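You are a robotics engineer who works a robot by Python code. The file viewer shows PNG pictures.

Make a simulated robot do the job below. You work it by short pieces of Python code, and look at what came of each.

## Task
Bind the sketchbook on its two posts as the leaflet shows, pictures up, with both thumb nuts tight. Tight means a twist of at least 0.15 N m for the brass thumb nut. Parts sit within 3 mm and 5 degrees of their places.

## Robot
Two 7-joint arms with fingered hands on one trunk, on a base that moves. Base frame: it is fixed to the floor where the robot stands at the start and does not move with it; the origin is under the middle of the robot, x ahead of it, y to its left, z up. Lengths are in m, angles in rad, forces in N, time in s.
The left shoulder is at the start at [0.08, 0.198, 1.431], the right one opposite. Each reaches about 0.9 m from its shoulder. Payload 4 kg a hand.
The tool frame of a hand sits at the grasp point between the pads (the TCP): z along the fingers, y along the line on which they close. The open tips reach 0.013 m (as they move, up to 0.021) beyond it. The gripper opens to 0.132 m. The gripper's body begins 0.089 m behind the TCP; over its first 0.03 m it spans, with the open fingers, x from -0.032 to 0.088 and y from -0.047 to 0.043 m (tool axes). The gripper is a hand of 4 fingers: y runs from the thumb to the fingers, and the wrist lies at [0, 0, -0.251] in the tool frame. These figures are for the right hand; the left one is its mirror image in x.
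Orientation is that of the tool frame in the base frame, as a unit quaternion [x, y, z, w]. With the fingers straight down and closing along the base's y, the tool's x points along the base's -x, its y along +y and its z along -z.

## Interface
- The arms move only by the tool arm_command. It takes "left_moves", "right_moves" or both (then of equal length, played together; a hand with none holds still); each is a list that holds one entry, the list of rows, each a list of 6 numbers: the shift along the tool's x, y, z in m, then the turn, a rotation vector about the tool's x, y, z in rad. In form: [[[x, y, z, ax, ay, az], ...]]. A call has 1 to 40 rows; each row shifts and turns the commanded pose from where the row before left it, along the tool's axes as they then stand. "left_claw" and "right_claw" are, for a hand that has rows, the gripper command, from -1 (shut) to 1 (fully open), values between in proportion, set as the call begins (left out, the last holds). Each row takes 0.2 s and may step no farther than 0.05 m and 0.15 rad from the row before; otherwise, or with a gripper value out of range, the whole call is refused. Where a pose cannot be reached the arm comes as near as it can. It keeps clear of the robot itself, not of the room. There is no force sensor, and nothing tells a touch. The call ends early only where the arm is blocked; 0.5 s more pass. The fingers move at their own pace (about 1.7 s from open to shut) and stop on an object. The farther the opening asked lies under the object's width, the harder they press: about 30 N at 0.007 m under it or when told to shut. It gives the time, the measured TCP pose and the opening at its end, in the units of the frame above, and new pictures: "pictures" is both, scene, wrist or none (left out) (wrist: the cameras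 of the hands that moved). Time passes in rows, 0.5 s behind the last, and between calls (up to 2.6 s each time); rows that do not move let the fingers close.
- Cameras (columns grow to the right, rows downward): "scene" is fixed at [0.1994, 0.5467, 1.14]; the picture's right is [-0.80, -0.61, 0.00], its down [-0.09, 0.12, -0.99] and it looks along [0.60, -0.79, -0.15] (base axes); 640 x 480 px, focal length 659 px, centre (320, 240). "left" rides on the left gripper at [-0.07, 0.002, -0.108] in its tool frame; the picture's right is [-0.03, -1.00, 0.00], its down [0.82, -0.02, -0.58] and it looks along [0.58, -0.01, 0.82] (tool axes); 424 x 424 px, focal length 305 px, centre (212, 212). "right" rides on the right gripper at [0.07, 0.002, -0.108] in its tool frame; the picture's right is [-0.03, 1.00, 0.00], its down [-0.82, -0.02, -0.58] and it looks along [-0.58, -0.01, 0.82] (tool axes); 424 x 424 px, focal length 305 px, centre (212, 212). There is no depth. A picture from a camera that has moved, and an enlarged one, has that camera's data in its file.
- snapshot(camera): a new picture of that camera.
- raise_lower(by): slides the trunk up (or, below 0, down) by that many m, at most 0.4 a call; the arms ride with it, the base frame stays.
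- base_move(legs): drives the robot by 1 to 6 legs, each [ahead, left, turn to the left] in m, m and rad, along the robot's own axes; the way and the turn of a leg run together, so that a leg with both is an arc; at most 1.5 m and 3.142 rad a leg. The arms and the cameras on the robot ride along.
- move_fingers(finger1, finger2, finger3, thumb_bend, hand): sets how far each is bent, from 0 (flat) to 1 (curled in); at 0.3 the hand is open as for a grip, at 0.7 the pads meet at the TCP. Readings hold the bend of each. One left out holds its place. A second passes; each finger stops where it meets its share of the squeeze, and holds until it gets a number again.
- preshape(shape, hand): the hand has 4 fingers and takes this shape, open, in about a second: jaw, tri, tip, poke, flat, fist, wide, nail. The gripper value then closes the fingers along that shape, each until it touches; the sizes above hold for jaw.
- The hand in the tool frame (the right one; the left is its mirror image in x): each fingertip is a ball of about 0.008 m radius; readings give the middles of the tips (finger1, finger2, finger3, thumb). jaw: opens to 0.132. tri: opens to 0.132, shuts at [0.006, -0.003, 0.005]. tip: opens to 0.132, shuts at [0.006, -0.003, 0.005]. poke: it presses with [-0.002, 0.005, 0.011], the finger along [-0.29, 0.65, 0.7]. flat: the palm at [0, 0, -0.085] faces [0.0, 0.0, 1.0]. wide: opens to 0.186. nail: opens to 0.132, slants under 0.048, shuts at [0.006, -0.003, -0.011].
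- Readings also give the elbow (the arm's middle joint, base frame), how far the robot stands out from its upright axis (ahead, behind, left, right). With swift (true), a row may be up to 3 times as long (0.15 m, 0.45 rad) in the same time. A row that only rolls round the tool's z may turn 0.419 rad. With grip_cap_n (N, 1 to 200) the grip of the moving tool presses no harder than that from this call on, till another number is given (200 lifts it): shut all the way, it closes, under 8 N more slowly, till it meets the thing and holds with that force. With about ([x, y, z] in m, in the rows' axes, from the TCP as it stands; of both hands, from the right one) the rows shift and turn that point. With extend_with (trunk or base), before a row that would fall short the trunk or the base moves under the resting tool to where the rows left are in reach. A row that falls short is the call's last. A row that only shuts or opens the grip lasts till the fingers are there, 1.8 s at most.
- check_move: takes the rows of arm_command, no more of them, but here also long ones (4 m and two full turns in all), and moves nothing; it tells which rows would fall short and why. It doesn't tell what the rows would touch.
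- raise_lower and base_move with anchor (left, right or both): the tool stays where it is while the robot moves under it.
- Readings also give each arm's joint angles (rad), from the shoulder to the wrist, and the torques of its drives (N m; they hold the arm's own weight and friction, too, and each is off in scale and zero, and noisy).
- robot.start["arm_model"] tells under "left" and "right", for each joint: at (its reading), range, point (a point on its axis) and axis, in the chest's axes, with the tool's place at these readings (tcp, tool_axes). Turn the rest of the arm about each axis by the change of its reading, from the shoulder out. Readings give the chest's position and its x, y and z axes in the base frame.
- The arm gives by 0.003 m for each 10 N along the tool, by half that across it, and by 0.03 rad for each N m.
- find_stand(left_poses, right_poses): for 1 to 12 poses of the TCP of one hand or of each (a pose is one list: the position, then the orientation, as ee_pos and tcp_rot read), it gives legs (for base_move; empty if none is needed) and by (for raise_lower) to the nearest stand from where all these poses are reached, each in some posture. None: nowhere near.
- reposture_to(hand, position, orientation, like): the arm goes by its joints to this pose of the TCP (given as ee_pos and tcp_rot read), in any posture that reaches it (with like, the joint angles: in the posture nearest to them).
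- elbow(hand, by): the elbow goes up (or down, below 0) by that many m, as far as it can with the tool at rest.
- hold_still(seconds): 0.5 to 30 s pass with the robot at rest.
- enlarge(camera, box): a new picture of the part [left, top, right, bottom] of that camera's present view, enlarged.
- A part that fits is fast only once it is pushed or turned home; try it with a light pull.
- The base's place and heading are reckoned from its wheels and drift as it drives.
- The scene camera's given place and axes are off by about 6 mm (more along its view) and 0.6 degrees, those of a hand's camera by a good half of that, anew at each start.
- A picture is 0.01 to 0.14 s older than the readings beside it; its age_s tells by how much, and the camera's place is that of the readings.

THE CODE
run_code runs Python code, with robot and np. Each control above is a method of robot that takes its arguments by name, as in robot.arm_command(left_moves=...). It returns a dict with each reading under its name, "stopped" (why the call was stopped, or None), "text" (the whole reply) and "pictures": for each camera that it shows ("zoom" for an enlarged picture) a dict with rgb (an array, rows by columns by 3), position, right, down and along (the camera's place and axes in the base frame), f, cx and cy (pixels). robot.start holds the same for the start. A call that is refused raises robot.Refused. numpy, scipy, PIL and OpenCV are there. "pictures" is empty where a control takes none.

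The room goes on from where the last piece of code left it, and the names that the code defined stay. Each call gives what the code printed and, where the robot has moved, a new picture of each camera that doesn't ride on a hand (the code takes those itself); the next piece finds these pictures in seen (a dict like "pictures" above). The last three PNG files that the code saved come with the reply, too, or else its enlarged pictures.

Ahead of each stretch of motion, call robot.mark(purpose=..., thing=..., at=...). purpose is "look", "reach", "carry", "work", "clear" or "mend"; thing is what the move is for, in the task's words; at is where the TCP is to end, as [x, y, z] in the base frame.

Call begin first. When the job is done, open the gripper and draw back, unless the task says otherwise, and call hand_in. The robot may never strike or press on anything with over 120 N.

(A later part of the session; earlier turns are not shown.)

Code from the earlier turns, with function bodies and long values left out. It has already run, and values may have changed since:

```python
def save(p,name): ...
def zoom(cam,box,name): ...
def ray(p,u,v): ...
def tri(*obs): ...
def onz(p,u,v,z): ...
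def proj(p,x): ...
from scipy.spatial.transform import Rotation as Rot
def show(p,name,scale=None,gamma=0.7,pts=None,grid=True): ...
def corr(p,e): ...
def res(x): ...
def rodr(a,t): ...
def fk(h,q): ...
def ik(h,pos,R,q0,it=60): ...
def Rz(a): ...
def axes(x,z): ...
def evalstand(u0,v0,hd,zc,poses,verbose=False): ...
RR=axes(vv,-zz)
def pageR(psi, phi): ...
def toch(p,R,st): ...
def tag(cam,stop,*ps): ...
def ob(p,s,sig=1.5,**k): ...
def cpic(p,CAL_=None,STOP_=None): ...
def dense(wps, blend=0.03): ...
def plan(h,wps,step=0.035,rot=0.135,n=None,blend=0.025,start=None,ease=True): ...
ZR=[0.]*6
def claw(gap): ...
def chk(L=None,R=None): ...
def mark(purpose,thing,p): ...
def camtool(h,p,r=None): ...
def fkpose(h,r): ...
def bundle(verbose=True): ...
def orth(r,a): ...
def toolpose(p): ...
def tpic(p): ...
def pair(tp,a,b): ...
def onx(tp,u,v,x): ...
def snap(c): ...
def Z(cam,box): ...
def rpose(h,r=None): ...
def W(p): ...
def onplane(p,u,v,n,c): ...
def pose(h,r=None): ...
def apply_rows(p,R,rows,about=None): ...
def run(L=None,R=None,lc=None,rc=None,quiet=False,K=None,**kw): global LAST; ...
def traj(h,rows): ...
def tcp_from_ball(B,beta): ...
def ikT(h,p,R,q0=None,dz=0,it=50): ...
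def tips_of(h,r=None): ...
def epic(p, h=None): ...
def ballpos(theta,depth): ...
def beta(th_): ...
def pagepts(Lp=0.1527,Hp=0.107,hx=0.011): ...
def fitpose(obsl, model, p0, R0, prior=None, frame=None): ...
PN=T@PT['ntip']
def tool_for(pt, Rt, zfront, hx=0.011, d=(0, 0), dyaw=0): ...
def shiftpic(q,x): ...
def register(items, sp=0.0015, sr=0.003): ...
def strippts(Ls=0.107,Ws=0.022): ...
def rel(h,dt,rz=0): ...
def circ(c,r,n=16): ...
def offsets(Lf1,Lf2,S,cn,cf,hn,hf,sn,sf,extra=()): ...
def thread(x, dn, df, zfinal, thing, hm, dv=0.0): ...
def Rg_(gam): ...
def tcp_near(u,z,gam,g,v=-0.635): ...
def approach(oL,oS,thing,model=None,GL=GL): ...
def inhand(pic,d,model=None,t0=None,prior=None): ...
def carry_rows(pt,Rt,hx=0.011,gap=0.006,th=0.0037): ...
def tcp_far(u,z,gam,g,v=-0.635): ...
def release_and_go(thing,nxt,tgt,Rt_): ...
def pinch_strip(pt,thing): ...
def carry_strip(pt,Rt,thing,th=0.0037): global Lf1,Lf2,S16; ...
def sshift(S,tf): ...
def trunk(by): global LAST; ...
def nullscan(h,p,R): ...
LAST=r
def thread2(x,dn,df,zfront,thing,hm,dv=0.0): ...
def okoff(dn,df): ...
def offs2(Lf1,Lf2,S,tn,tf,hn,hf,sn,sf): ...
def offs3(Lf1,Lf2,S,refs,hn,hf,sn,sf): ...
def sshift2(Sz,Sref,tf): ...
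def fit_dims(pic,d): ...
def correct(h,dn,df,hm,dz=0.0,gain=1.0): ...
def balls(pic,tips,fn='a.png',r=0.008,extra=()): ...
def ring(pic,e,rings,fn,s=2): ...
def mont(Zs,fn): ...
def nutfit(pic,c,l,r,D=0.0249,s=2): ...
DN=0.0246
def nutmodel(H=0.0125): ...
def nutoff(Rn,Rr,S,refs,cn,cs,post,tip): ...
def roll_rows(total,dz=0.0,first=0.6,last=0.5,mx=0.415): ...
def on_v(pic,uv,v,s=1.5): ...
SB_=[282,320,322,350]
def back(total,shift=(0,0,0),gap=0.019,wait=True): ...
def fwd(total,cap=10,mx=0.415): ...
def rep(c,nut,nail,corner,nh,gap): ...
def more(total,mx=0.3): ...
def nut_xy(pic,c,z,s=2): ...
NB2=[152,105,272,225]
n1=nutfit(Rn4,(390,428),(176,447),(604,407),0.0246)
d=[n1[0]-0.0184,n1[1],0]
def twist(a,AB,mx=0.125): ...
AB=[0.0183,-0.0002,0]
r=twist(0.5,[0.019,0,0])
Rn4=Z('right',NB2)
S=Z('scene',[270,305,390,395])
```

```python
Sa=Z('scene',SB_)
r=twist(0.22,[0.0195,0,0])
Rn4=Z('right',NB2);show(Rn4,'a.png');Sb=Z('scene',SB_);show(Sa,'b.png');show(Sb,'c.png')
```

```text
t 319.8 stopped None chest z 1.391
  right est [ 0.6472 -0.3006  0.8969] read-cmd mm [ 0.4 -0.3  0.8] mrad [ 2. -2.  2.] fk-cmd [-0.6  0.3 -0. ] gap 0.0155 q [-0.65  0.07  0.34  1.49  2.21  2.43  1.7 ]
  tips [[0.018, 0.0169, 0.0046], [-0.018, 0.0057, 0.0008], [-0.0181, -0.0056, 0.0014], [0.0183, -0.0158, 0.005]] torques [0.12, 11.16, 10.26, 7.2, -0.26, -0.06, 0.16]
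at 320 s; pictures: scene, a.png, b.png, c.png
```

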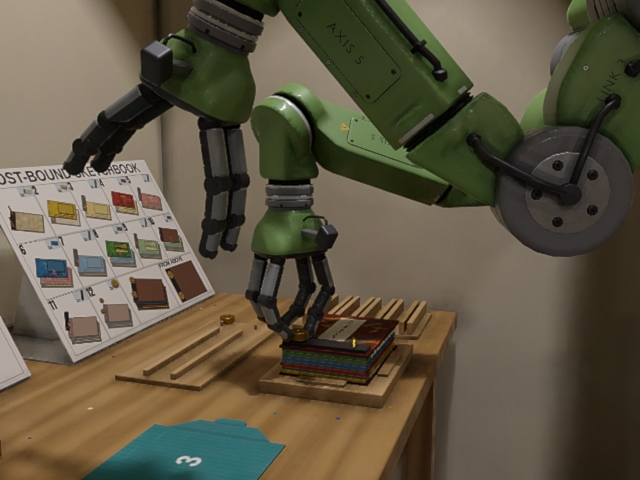

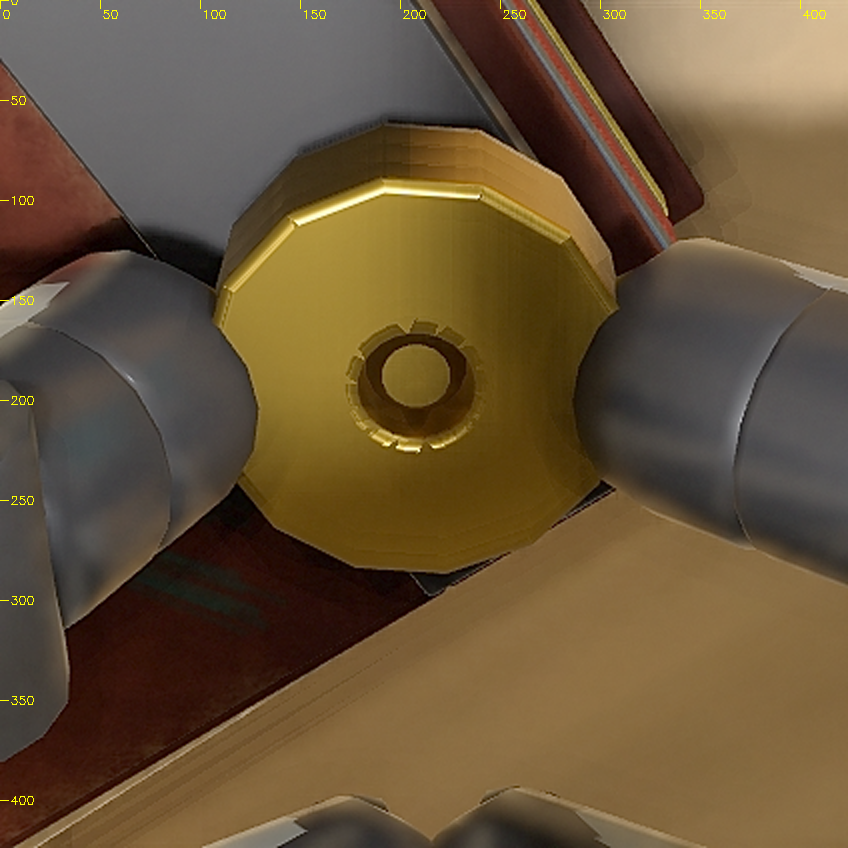

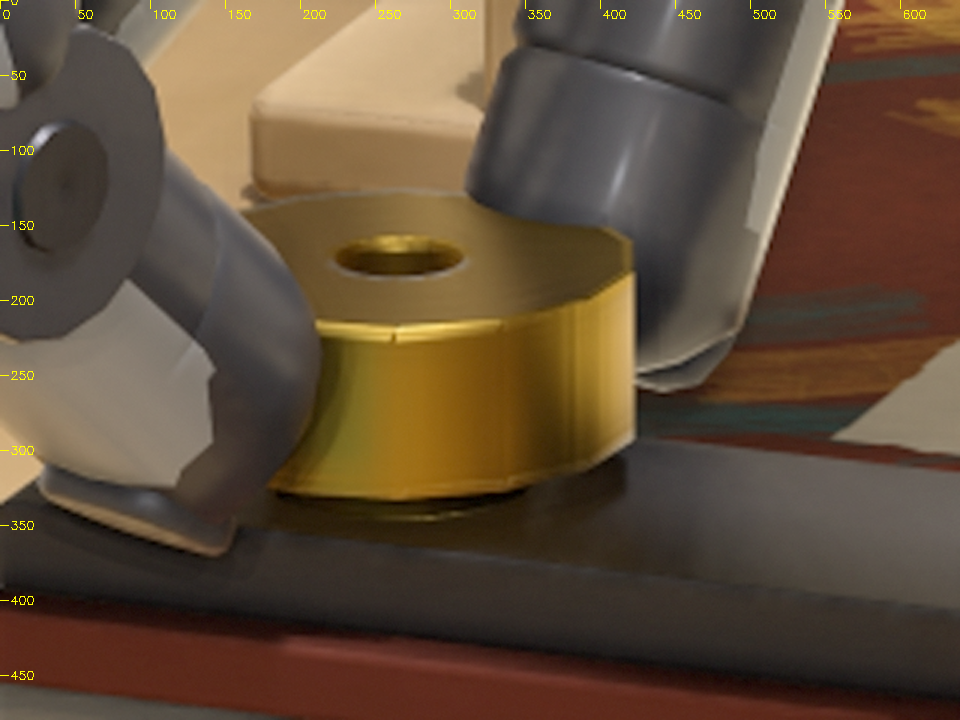

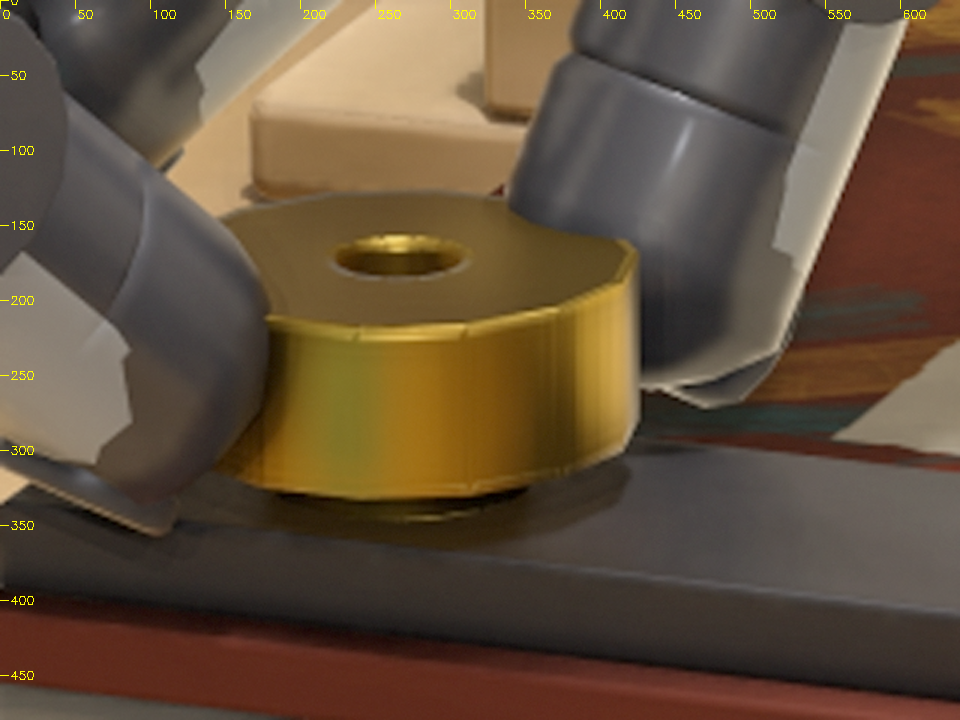

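```python
r=twist(0.3,[0.0197,-0.0001,0])
Rn4=Z('right',NB2);show(Rn4,'a.png');Sb=Z('scene',SB_);show(Sb,'b.png');S=Z('scene',[270,305,390,395]);show(S,'c.png')
```

```text
t 321.1 stopped None chest z 1.391
  right est [ 0.6432 -0.3049  0.8971] read-cmd mm [ 0.4 -0.2  1. ] mrad [ 1.  1. -0.] fk-cmd [-1.   0.9  0.2] gap 0.0155 q [-0.65  0.06  0.31  1.53  2.19  2.46  1.98]
  tips [[0.018, 0.0169, 0.0046], [-0.018, 0.0057, 0.0008], [-0.0181, -0.0056, 0.0014], [0.0183, -0.0158, 0.005]] torques [0.72, 9.46, 9.28, 6.32, -0.45, 0.21, 0.13]
at 321 s; pictures: scene, a.png, b.png, c.png
```

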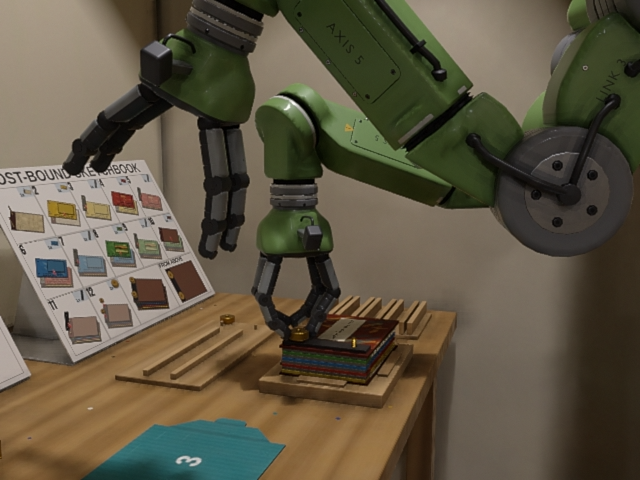

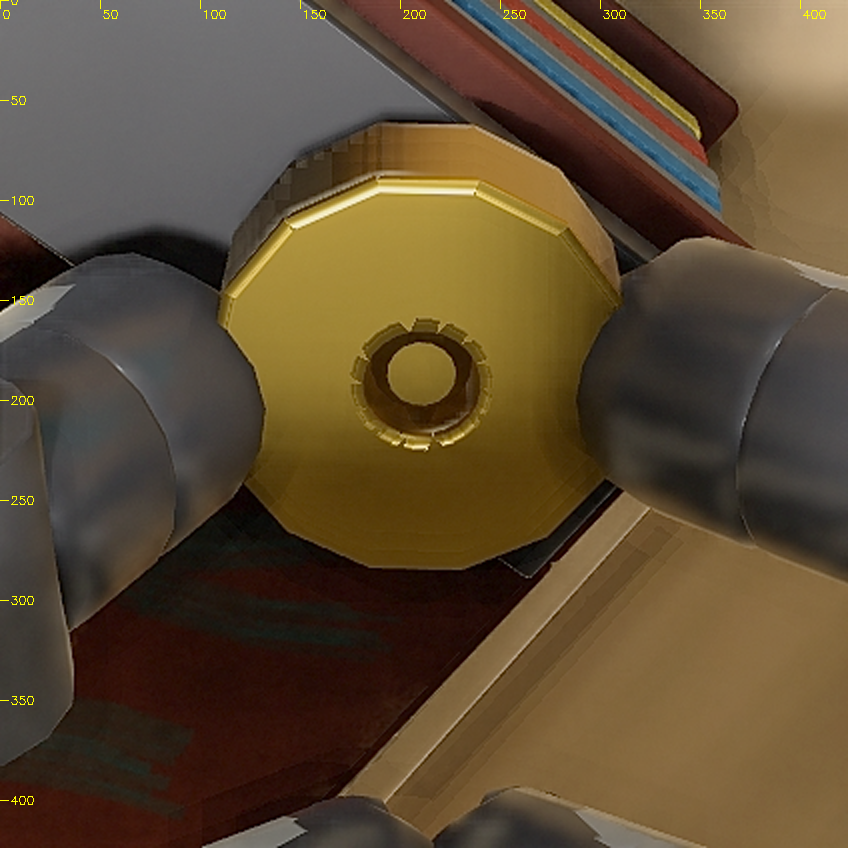

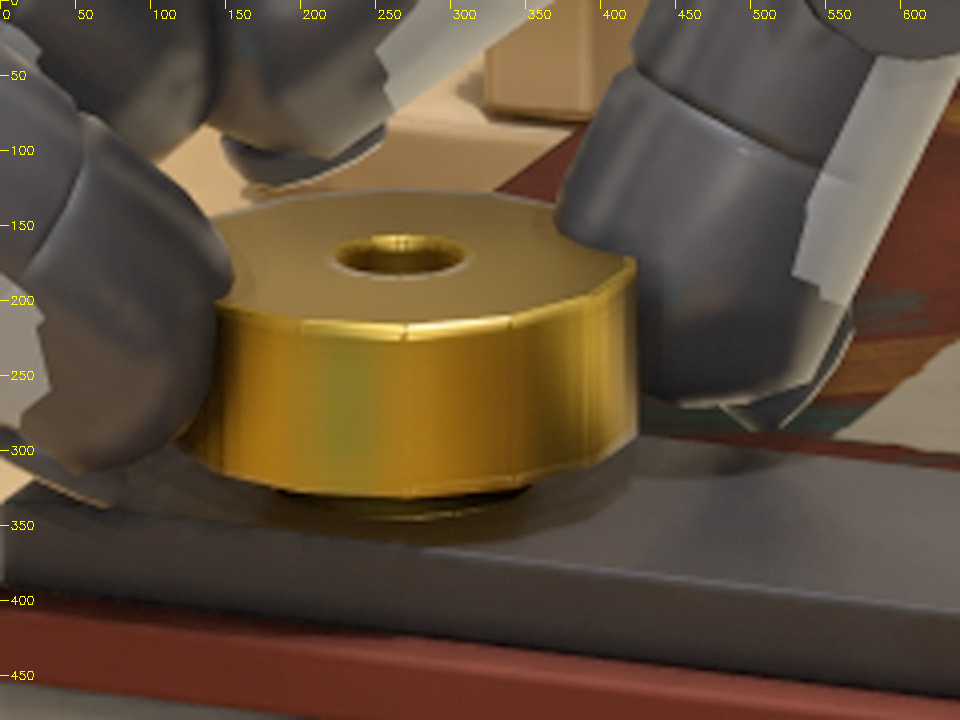

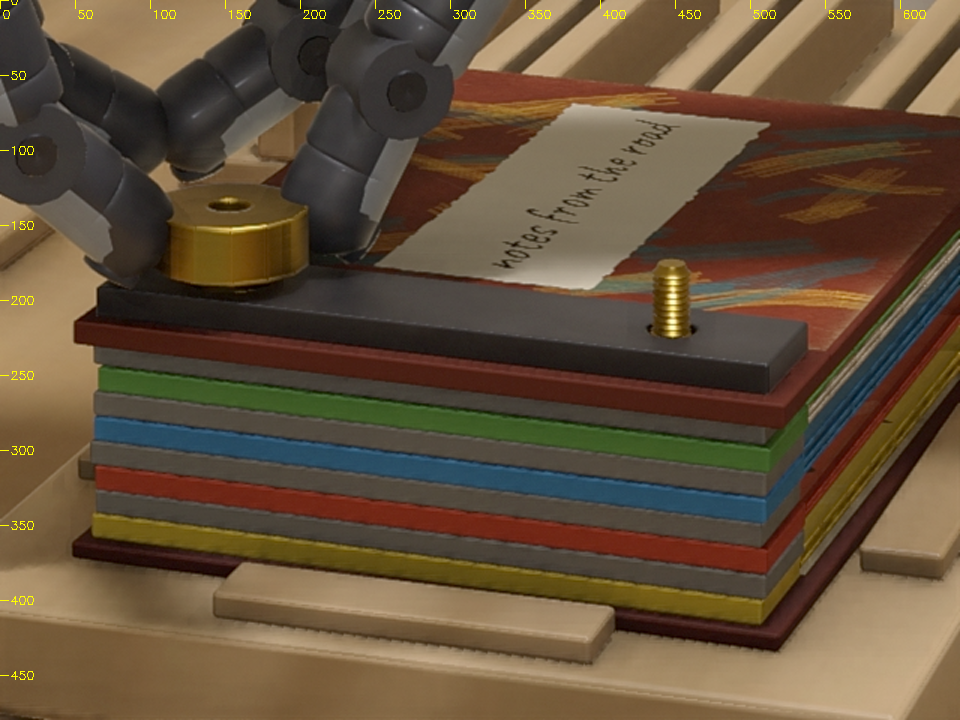

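```python
TQ0=np.array([0,0,0,0,-0.11,0.10,0.035])
def nut_torque(r,AB,show_=True):
    q=np.array(r['right_joint angles']);p,Rm,pts,axs=fk('right',q);pts=np.array(pts);axs=np.array(axs)
    P=p+Rm@np.array([AB[0],AB[1],0.004]);z=Rm[:,2]
    J=np.array([np.r_[np.cross(axs[i],P-pts[i])@Rm[:,:2],axs[i]@z] for i in (4,5,6)])
    w=np.linalg.solve(J,(np.array(r['right_joint torques'])-TQ0)[4:])
    if show_: print('  side force tool x,y',w[:2].round(1),'twist on nut',w[2].round(3))
    return w
nut_torque(LAST,[0.0197,0,0])
r=twist(0.7,[0.0199,0.0,0]);nut_torque(r,[0.02,0,0])
Rn4=Z('right',NB2);show(Rn4,'a.png');Sb=Z('scene',SB_);show(Sb,'b.png');S=Z('scene',[270,305,390,395]);show(S,'c.png')
```

```text
  side force tool x,y [-0.8 -2.5] twist on nut 0.144
t 322.9 stopped None chest z 1.391
  right est [ 0.6305 -0.309   0.8973] read-cmd mm [ 1.1 -0.   0.8] mrad [ 2.  2. -2.] fk-cmd [-0.9  0.6 -0.4] gap 0.0155 q [-0.65  0.06  0.25  1.63  2.15  2.5   2.64]
  tips [[0.018, 0.0169, 0.0046], [-0.018, 0.0057, 0.0008], [-0.0181, -0.0056, 0.0014], [0.0183, -0.0158, 0.005]] torques [0.18, 9.58, 8.39, 6.05, -0.26, 0.34, 0.2]
  side force tool x,y [-1.2 -1.5] twist on nut 0.195
at 323 s; pictures: scene, a.png, b.png, c.png
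```

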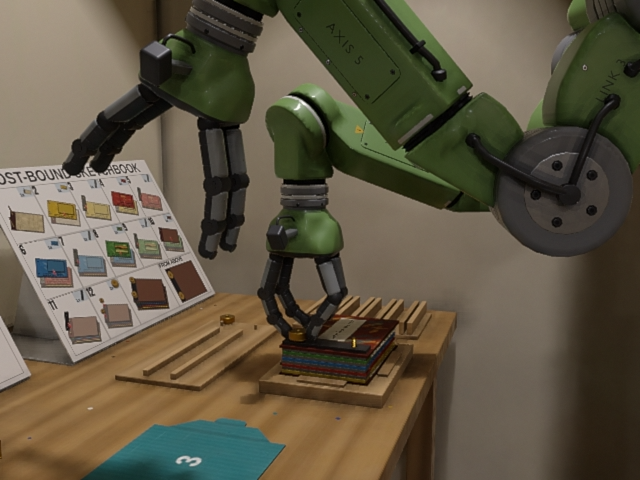

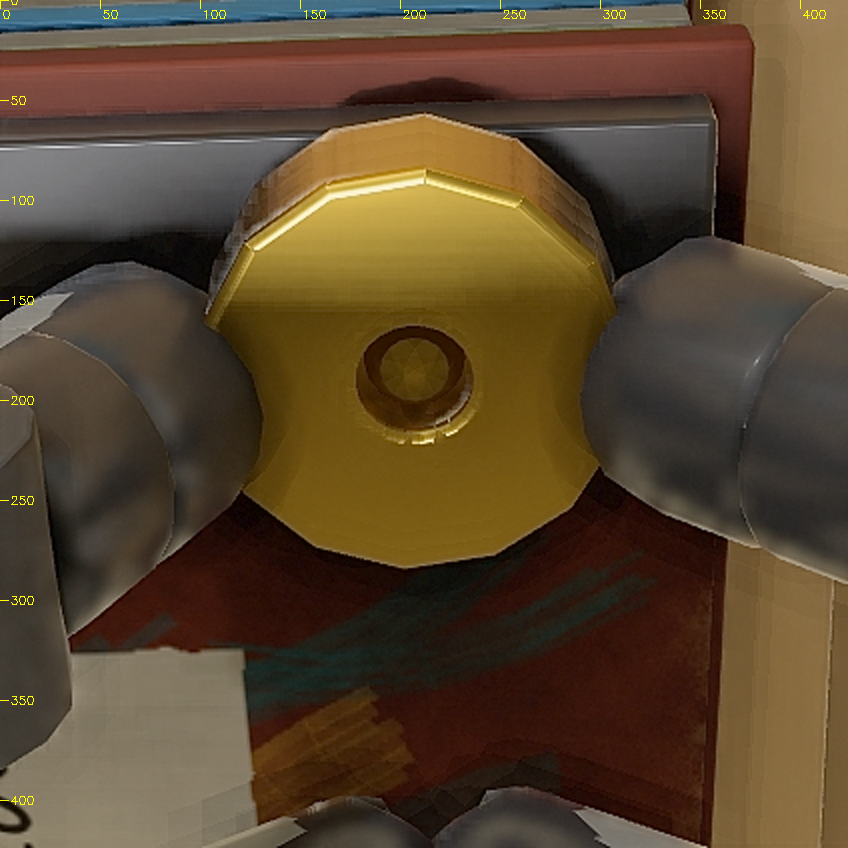

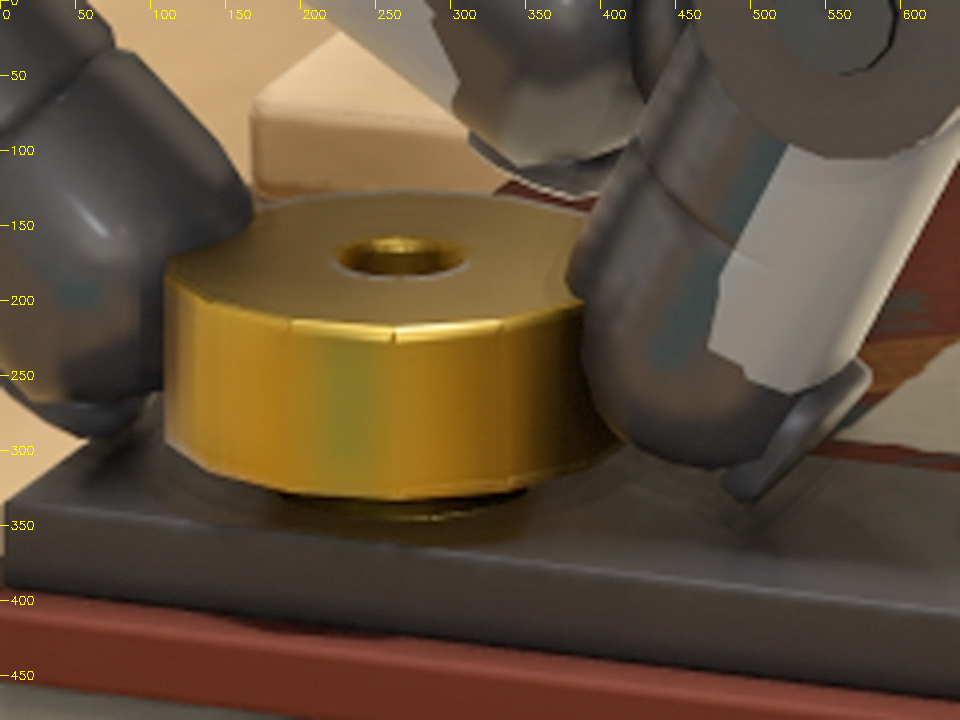

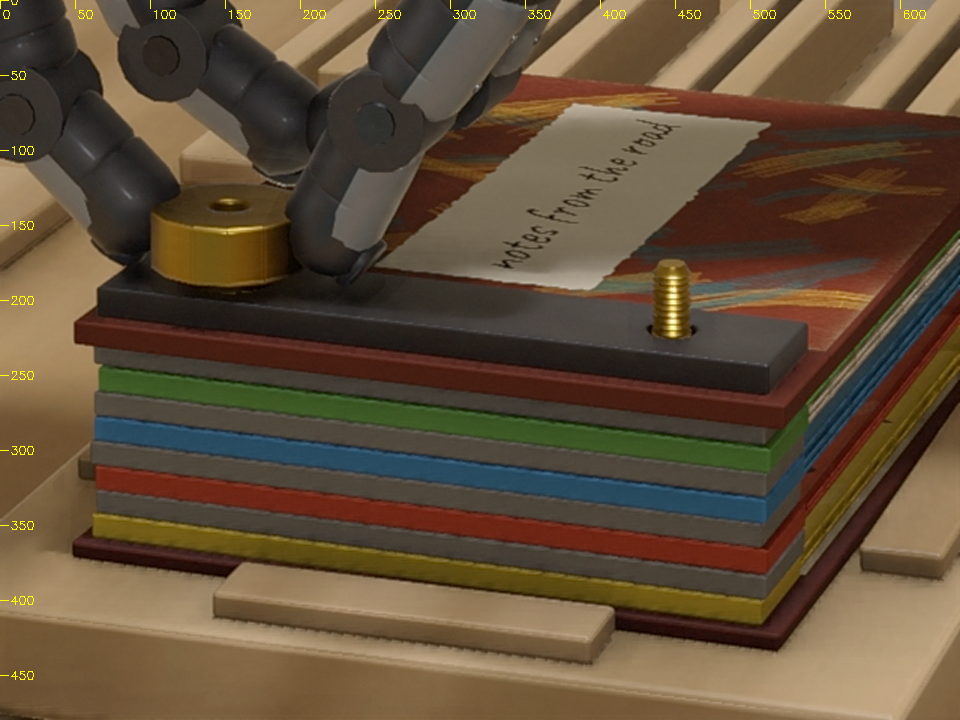

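```python
def Rroll(a): return RR@Rot.from_rotvec([0,0,a]).as_matrix()
def roll_of(R): 
    M=RR.T@R;return np.arctan2(M[1,0],M[0,0])
def plan_roll(h,wps,a0,a1,n,blend=0.02,hold=0):
    # positions along a blended path, the roll about the vertical spread evenly (may exceed half a turn)
    p0,R0=pose(h);rows0=plan(h,[(p,R0) for p in wps],step=1.0,n=n,blend=blend)
    P=[t[0] for t in traj(h,rows0)];w=np.ones(n);w[:hold]=0;w[hold]=0.6;w[-1]=0.4;A=a0+(a1-a0)*np.r_[0,np.cumsum(w)]/w.sum()
    Rs=[R0]+[Rroll(a) for a in A[1:]]
    return [list(map(float,np.r_[Rs[i].T@(P[i+1]-P[i]),Rot.from_matrix(Rs[i].T@Rs[i+1]).as_rotvec()])) for i in range(n)]
p_,R_=pose('right');a0=roll_of(R_);A2=-5.4
NF=np.array([0.8325,-0.4928,0.841]);HF=NF-Rroll(A2)@np.array([0.0185,0,0]);HF[2]=0.885
mark('clear','first brass thumb nut',p_+[0,0,0.03])
r=run(None,[ZR],rc=claw(0.038),quiet=True);print(r['right_fingertips'],r['right_joint torques'])
S=Z('scene',[270,305,390,395]);show(S,'c.png')
rows=plan_roll('right',[pose('right')[0]+[0,0,0.04],HF+[-0.03,0.03,0.04],HF],a0,A2,17,hold=1)
print(a0,np.abs(np.array(rows)).max(0));c=chk(None,rows)
if 'every row is in reach' in c['text'] and min(abs(t[1]) for t in r['right_fingertips'])>0.024:
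    mark('reach','second brass thumb nut',[HF[0],HF[1],0.8425]);r=run(None,rows,swift=True)
    Rn1=Z('right',[162,70,262,170]);show(Rn1,'a.png');Rn0=snap('right');show(Rn0,'b.png')
```

```text
[[0.0183, 0.0278, 0.0058], [-0.0178, 0.0258, 0.004], [-0.0178, -0.0262, 0.0049], [0.0182, -0.0275, 0.0045]] [0.27, 9.74, 8.76, 6.29, -0.08, 0.1, 0.02]
0.04479511818999448 [0.0196 0.0198 0.0194 0.0001 0.0003 0.363 ]
every row is in reach
right fingertips at the last pose, as now bent (base frame): [[0.97, -0.215, 0.878], [0.949, -0.245, 0.879], [0.905, -0.217, 0.879], [0.924, -0.185, 0.879]]
t 328.2 stopped None chest z 1.392
  right est [ 0.8178 -0.505   0.8846] read-cmd mm [-1.8 -1.7 -1.7] mrad [ 6. -1.  5.] fk-cmd [-1.7 -0.5  0.3] gap 0.0374 q [-0.15  0.46  0.59  0.46  2.57  1.83 -2.89]
at 328 s; pictures: scene, c.png, a.png, b.png
```

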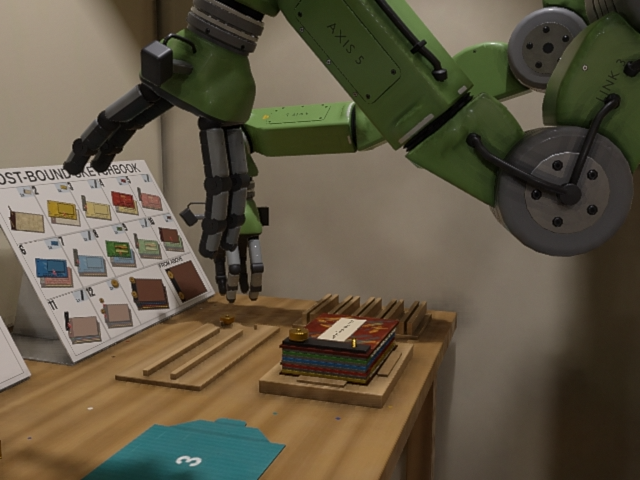

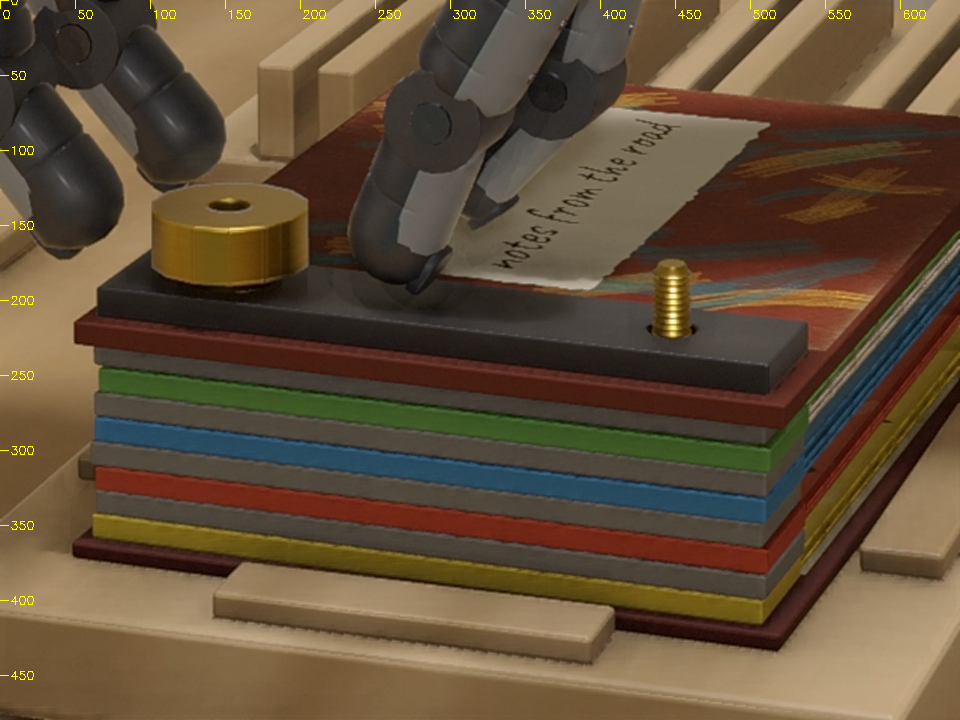

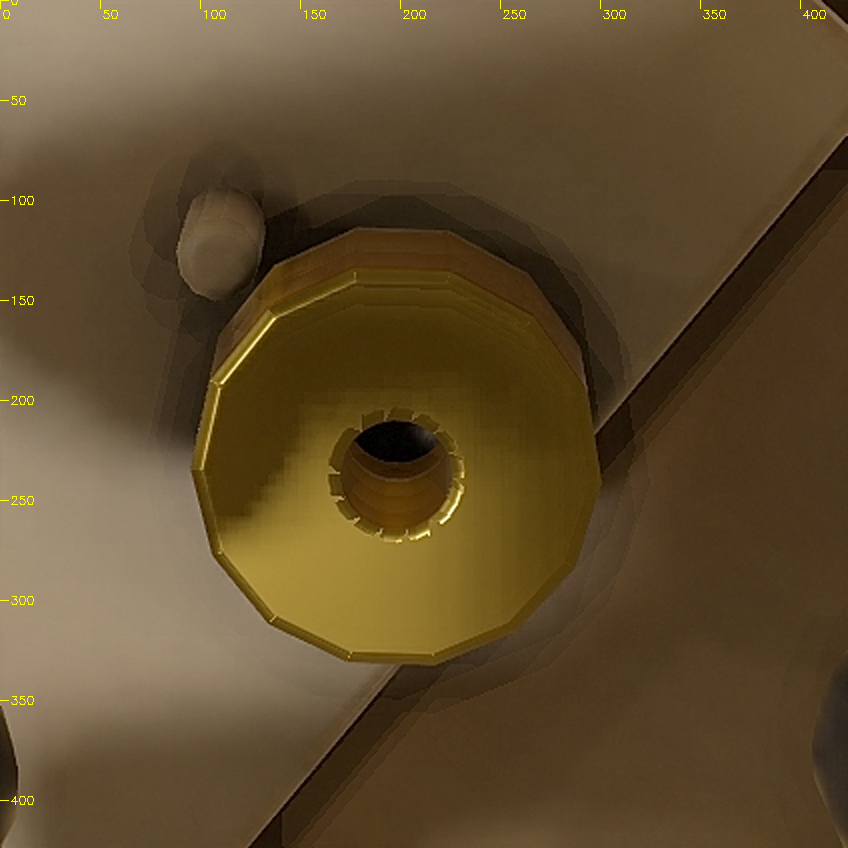

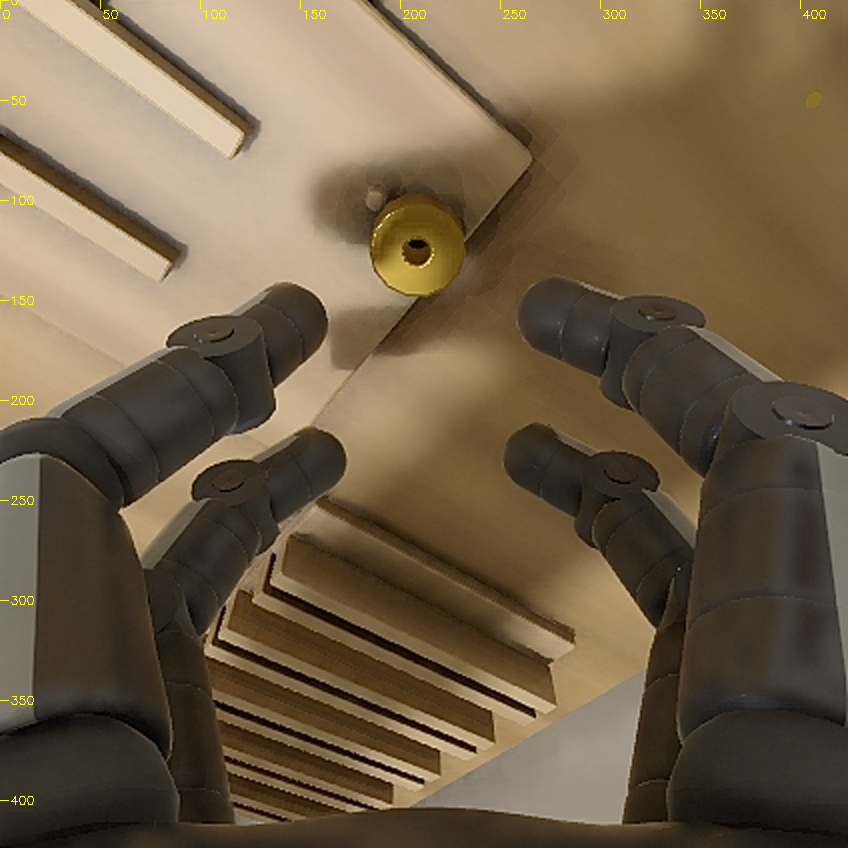

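```python
n0=nutfit(Rn1,(396,476),(191,469),(602,483),DN)
NT=np.array([0.0187,0,0.0012]);d=n0-NT;d[2]=(n0[2]+pose('right')[0][2]-0.841)/2-NT[2]
q,Rq=rel('right',d);print(d,q)
rows=plan('right',[(q+[0,0,0.012],Rq)],step=0.011,ease=False);rows+=plan('right',[(q,Rq)],step=0.005,start=apply_rows(*pose('right'),rows),ease=False)
c=chk(None,rows)
if 'every row is in reach' in c['text']:
    r=run(None,rows);print(r['right_fingertips'],r['right_joint torques'])
    Rn2=Z('right',NB2);show(Rn2,'a.png');S=Z('scene',[195,285,275,345]);show(S,'c.png')
```

```text
nut top in tool [ 0.0194 -0.0007  0.0424] mid of rim [ 0.0194 -0.0006  0.0424]
[ 0.0007 -0.0007  0.0418] [ 0.8179 -0.5039  0.8428]
every row is in reach
right fingertips at the last pose, as now bent (base frame): [[0.97, -0.214, 0.836], [0.95, -0.244, 0.837], [0.904, -0.216, 0.837], [0.924, -0.184, 0.837]]
t 329.8 stopped None chest z 1.3875
  right est [ 0.818  -0.5038  0.8429] read-cmd mm [0.5 0.5 0.3] mrad [ 3. -3. -3.] fk-cmd [-1.1  1.3  1.7] gap 0.0374 q [-0.16  0.54  0.43  0.45  2.63  1.7  -2.82]
[[0.0183, 0.0278, 0.0058], [-0.0177, 0.0278, 0.0058], [-0.0174, -0.0269, 0.005], [0.0182, -0.0275, 0.0045]] [-0.07, 16.9, 10.96, 6.06, 0.01, 0.01, 0.07]
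at 330 s; pictures: scene, a.png, c.png
```

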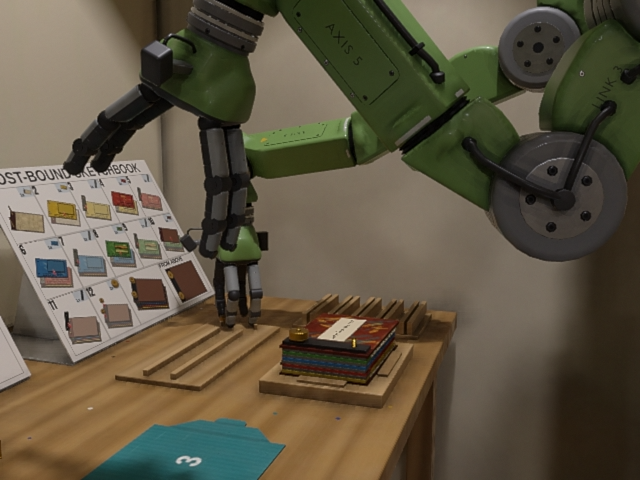

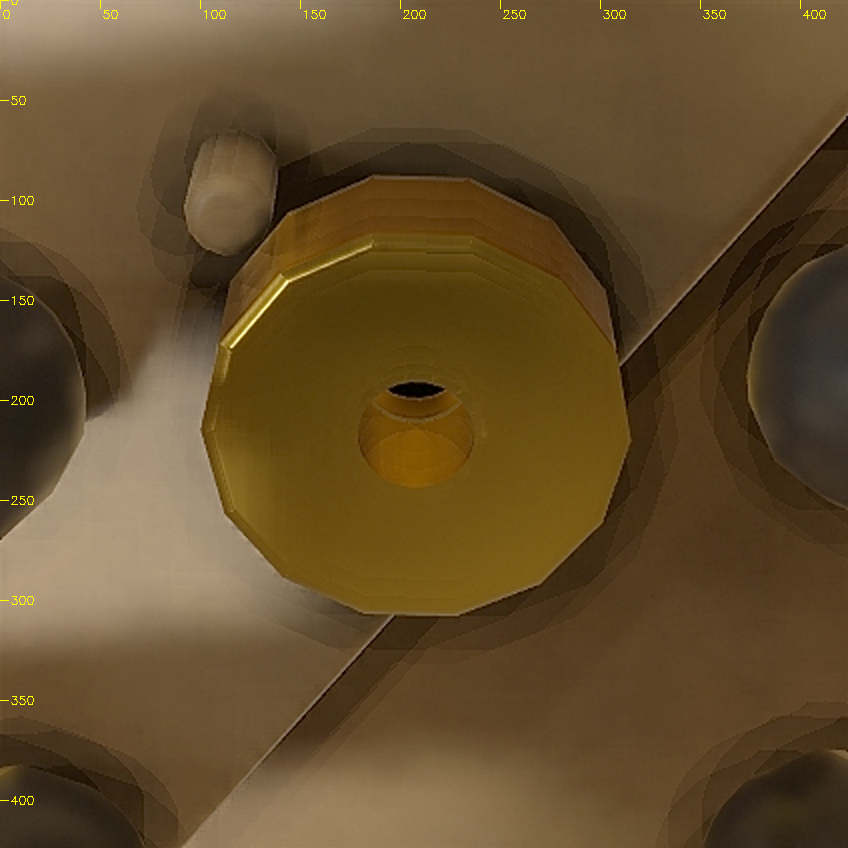

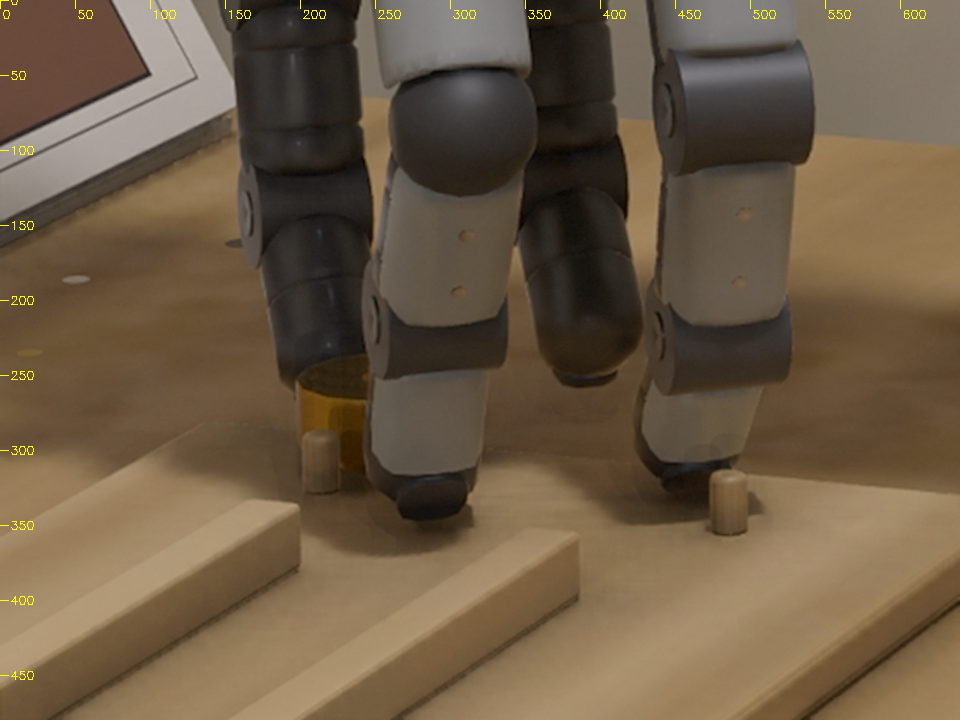

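```python
n1=nutfit(Rn2,(416,435),(201,429),(631,440),DN)
r=run(None,[ZR],rc=claw(0.012),grip_cap_n=8);print(r['right_fingertips'])
Rn3=Z('right',NB2);show(Rn3,'a.png')
# where the near post stands now: the book slid within the jig
S=Z('scene',[270,305,390,395]);show(S,'c.png')
```

```text
nut top in tool [0.0171 0.0003 0.0021] mid of rim [0.0171 0.0003 0.0021]
t 330.9 stopped None chest z 1.3875
  right est [ 0.8181 -0.5037  0.8428] read-cmd mm [ 0.5  0.3 -0.3] mrad [ 2. -2. -2.] fk-cmd [-0.3  1.6  2.2] gap 0.0195 q [-0.16  0.54  0.43  0.45  2.63  1.7  -2.82]
[[0.0181, 0.0179, 0.0048], [-0.0188, 0.0083, 0.0007], [-0.0169, -0.0061, 0.001], [0.0185, -0.0173, 0.0044]]
at 331 s; pictures: scene, a.png, c.png
```

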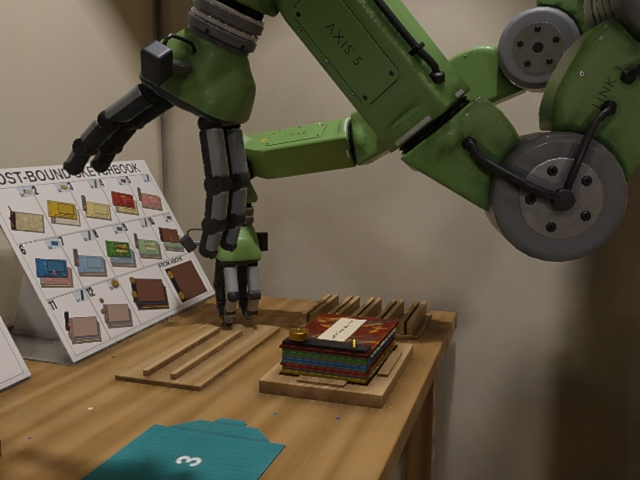

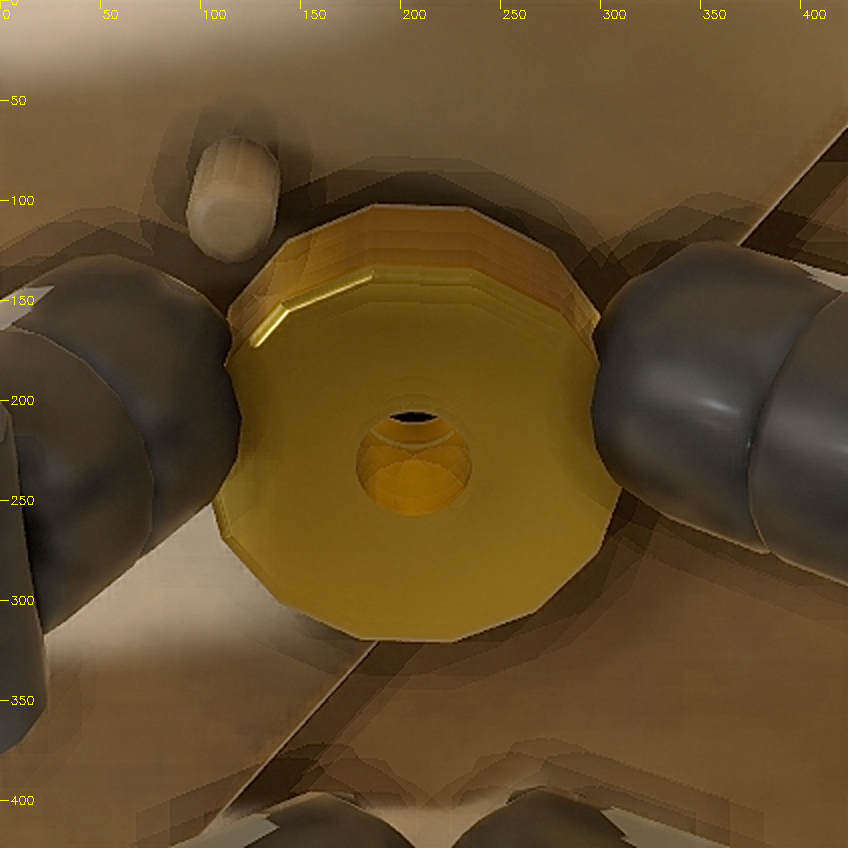

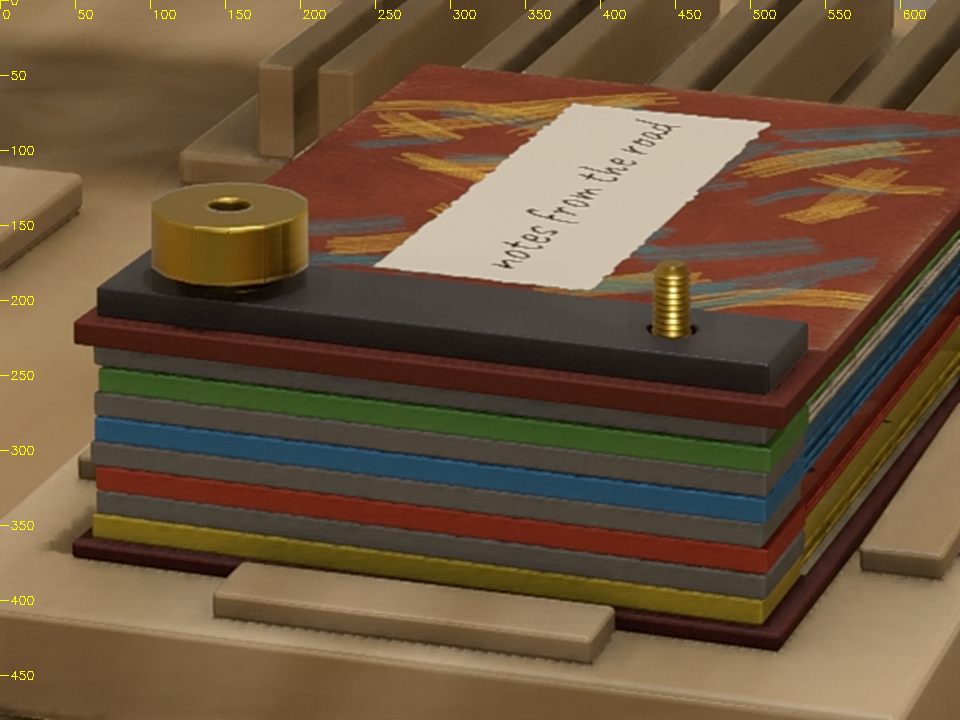

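```python
p_,R_=pose('right');A3=-5.55;R3=Rroll(A3)
PN2=PN+[0.0032,0,0]
tg=PN2-np.array([0.0005,-0.003,0.0006])+[0,0,0.0035+0.012]-R3@np.array([0.0152,-0.0001,0.0018])
rows=plan('right',[(p_+[0,0,0.016],R_)],step=0.008,ease=False)
rows+=plan('right',[(p_+[-0.006,0.006,0.065],R_),(tg+[0.035,-0.03,0.03],R3),(tg+[0,0,0.012],R3),(tg,R3)],step=0.034,blend=0.014,start=apply_rows(p_,R_,rows))
c=chk(None,rows);print(tg,len(rows),[t[0].round(3).tolist() for t in traj('right',rows)])
if 'every row is in reach' in c['text']:
    mark('carry','second brass thumb nut',tg);r=run(None,rows);print(r['right_fingertips'],r.get("right joints allow a turn about the tool's z of"))
    Rn4=Z('right',NB2);show(Rn4,'a.png');Rn5=snap('right');show(Rn5,'b.png');S=Z('scene',[315,305,395,365]);show(S,'c.png')
```

```text
every row is in reach
right fingertips at the last pose, as now bent (base frame): [[0.64, -0.096, 0.903], [0.617, -0.125, 0.907], [0.603, -0.119, 0.907], [0.608, -0.081, 0.903]]
[ 0.5504 -0.298   0.9089] 16 [[0.818, -0.504, 0.843], [0.818, -0.504, 0.848], [0.818, -0.504, 0.853], [0.818, -0.504, 0.859], [0.816, -0.501, 0.878], [0.807, -0.494, 0.907], [0.781, -0.475, 0.912], [0.756, -0.455, 0.916], [0.73, -0.436, 0.919], [0.704, -0.417, 0.923], [0.678, -0.397, 0.926], [0.652, -0.378, 0.93], [0.627, -0.359, 0.933], [0.601, -0.34, 0.937], [0.576, -0.32, 0.934], [0.554, -0.301, 0.92], [0.55, -0.298, 0.909]]
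t 334.6 stopped None chest z 1.3803
  right est [ 0.5501 -0.2986  0.9085] read-cmd mm [-0.9 -2.6 -1.8] mrad [-5. -5.  0.] fk-cmd [-2.5  0.4 -0.9] gap 0.0175 q [-0.79 -0.61  1.16  1.27  2.3   2.29 -2.66]
[[0.0181, 0.0179, 0.0048], [-0.0183, 0.0109, 0.0036], [-0.0179, -0.0083, 0.0029], [0.0185, -0.0173, 0.0044]] [6.109, -0.524]
at 335 s; pictures: scene, a.png, b.png, c.png
```

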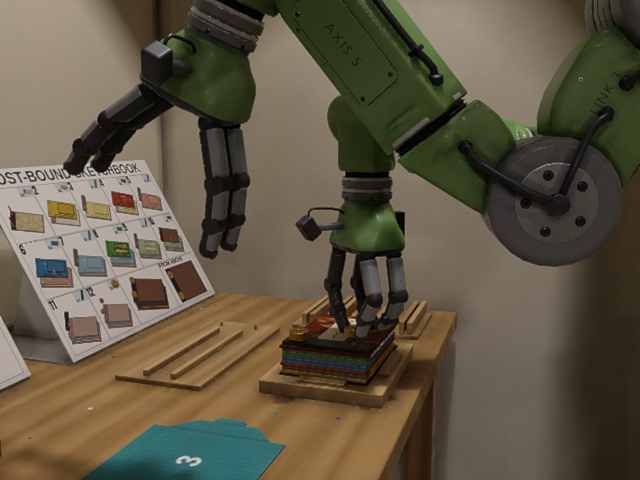

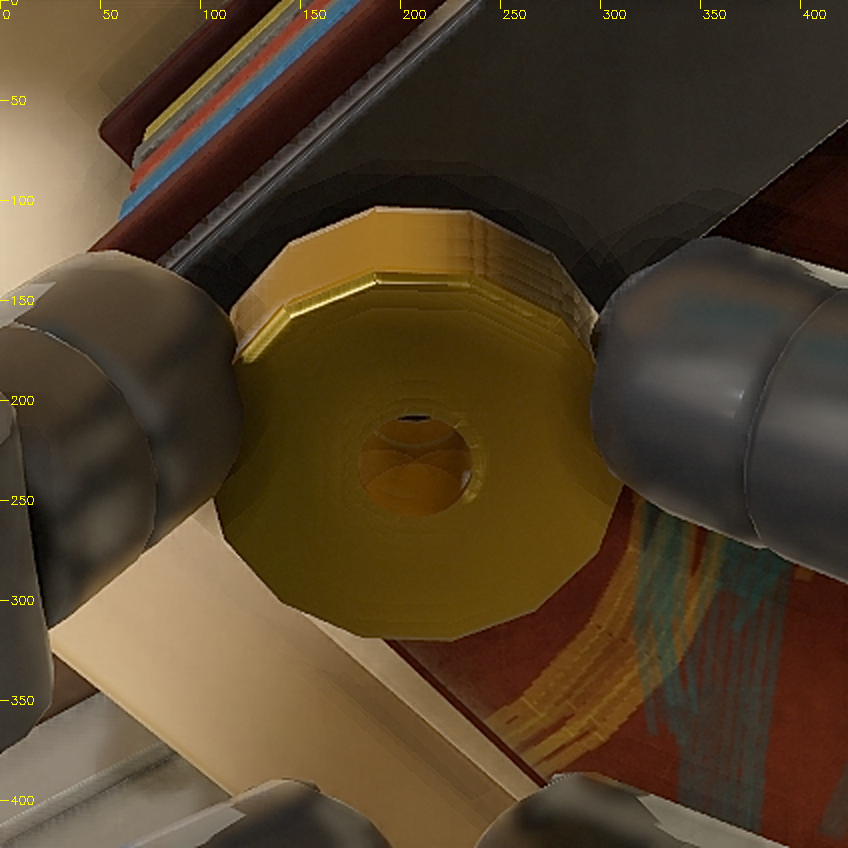

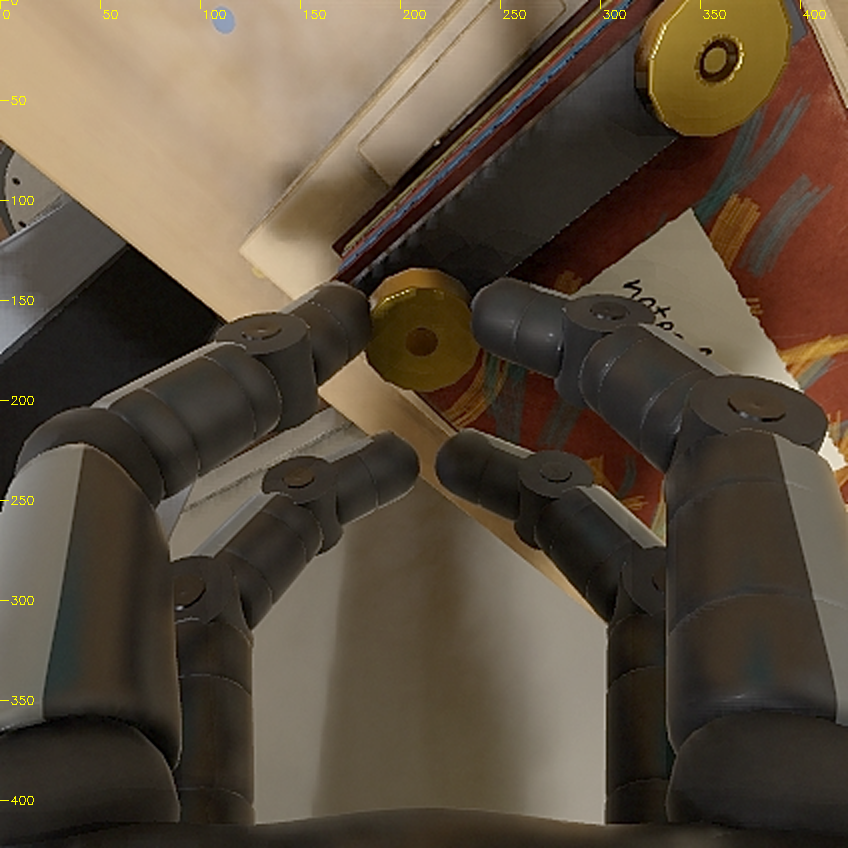

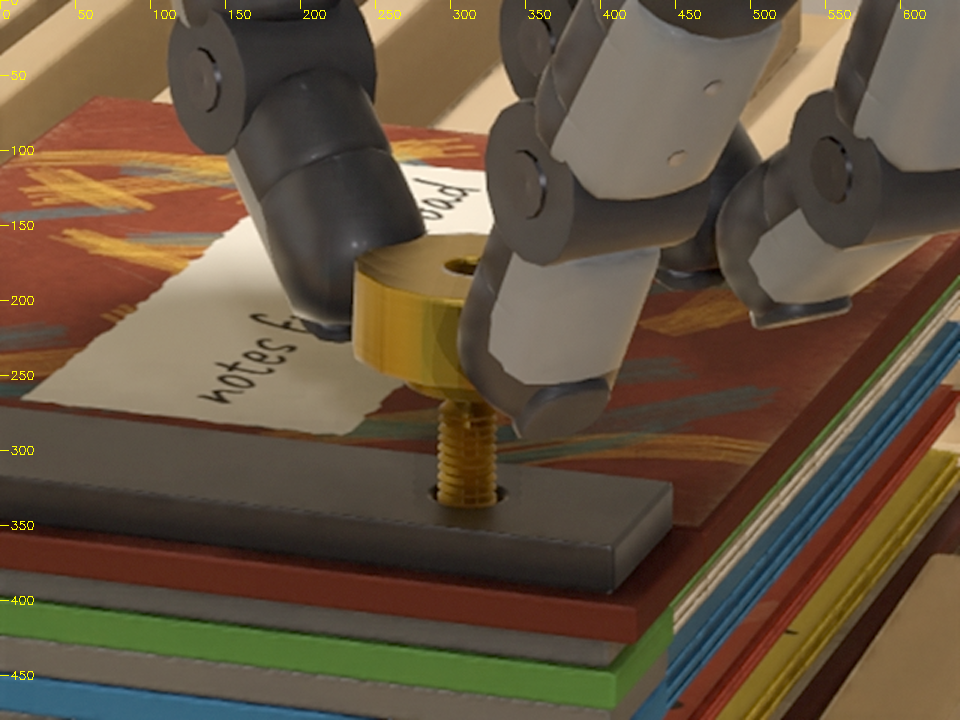

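```python
Rr1=Z('right',[312,0,412,100]);show(Rr1,'a.png');Rr2=Z('right',[150,90,230,170]);show(Rr2,'b.png')
```

```text
at 335 s; pictures: a.png, b.png
```

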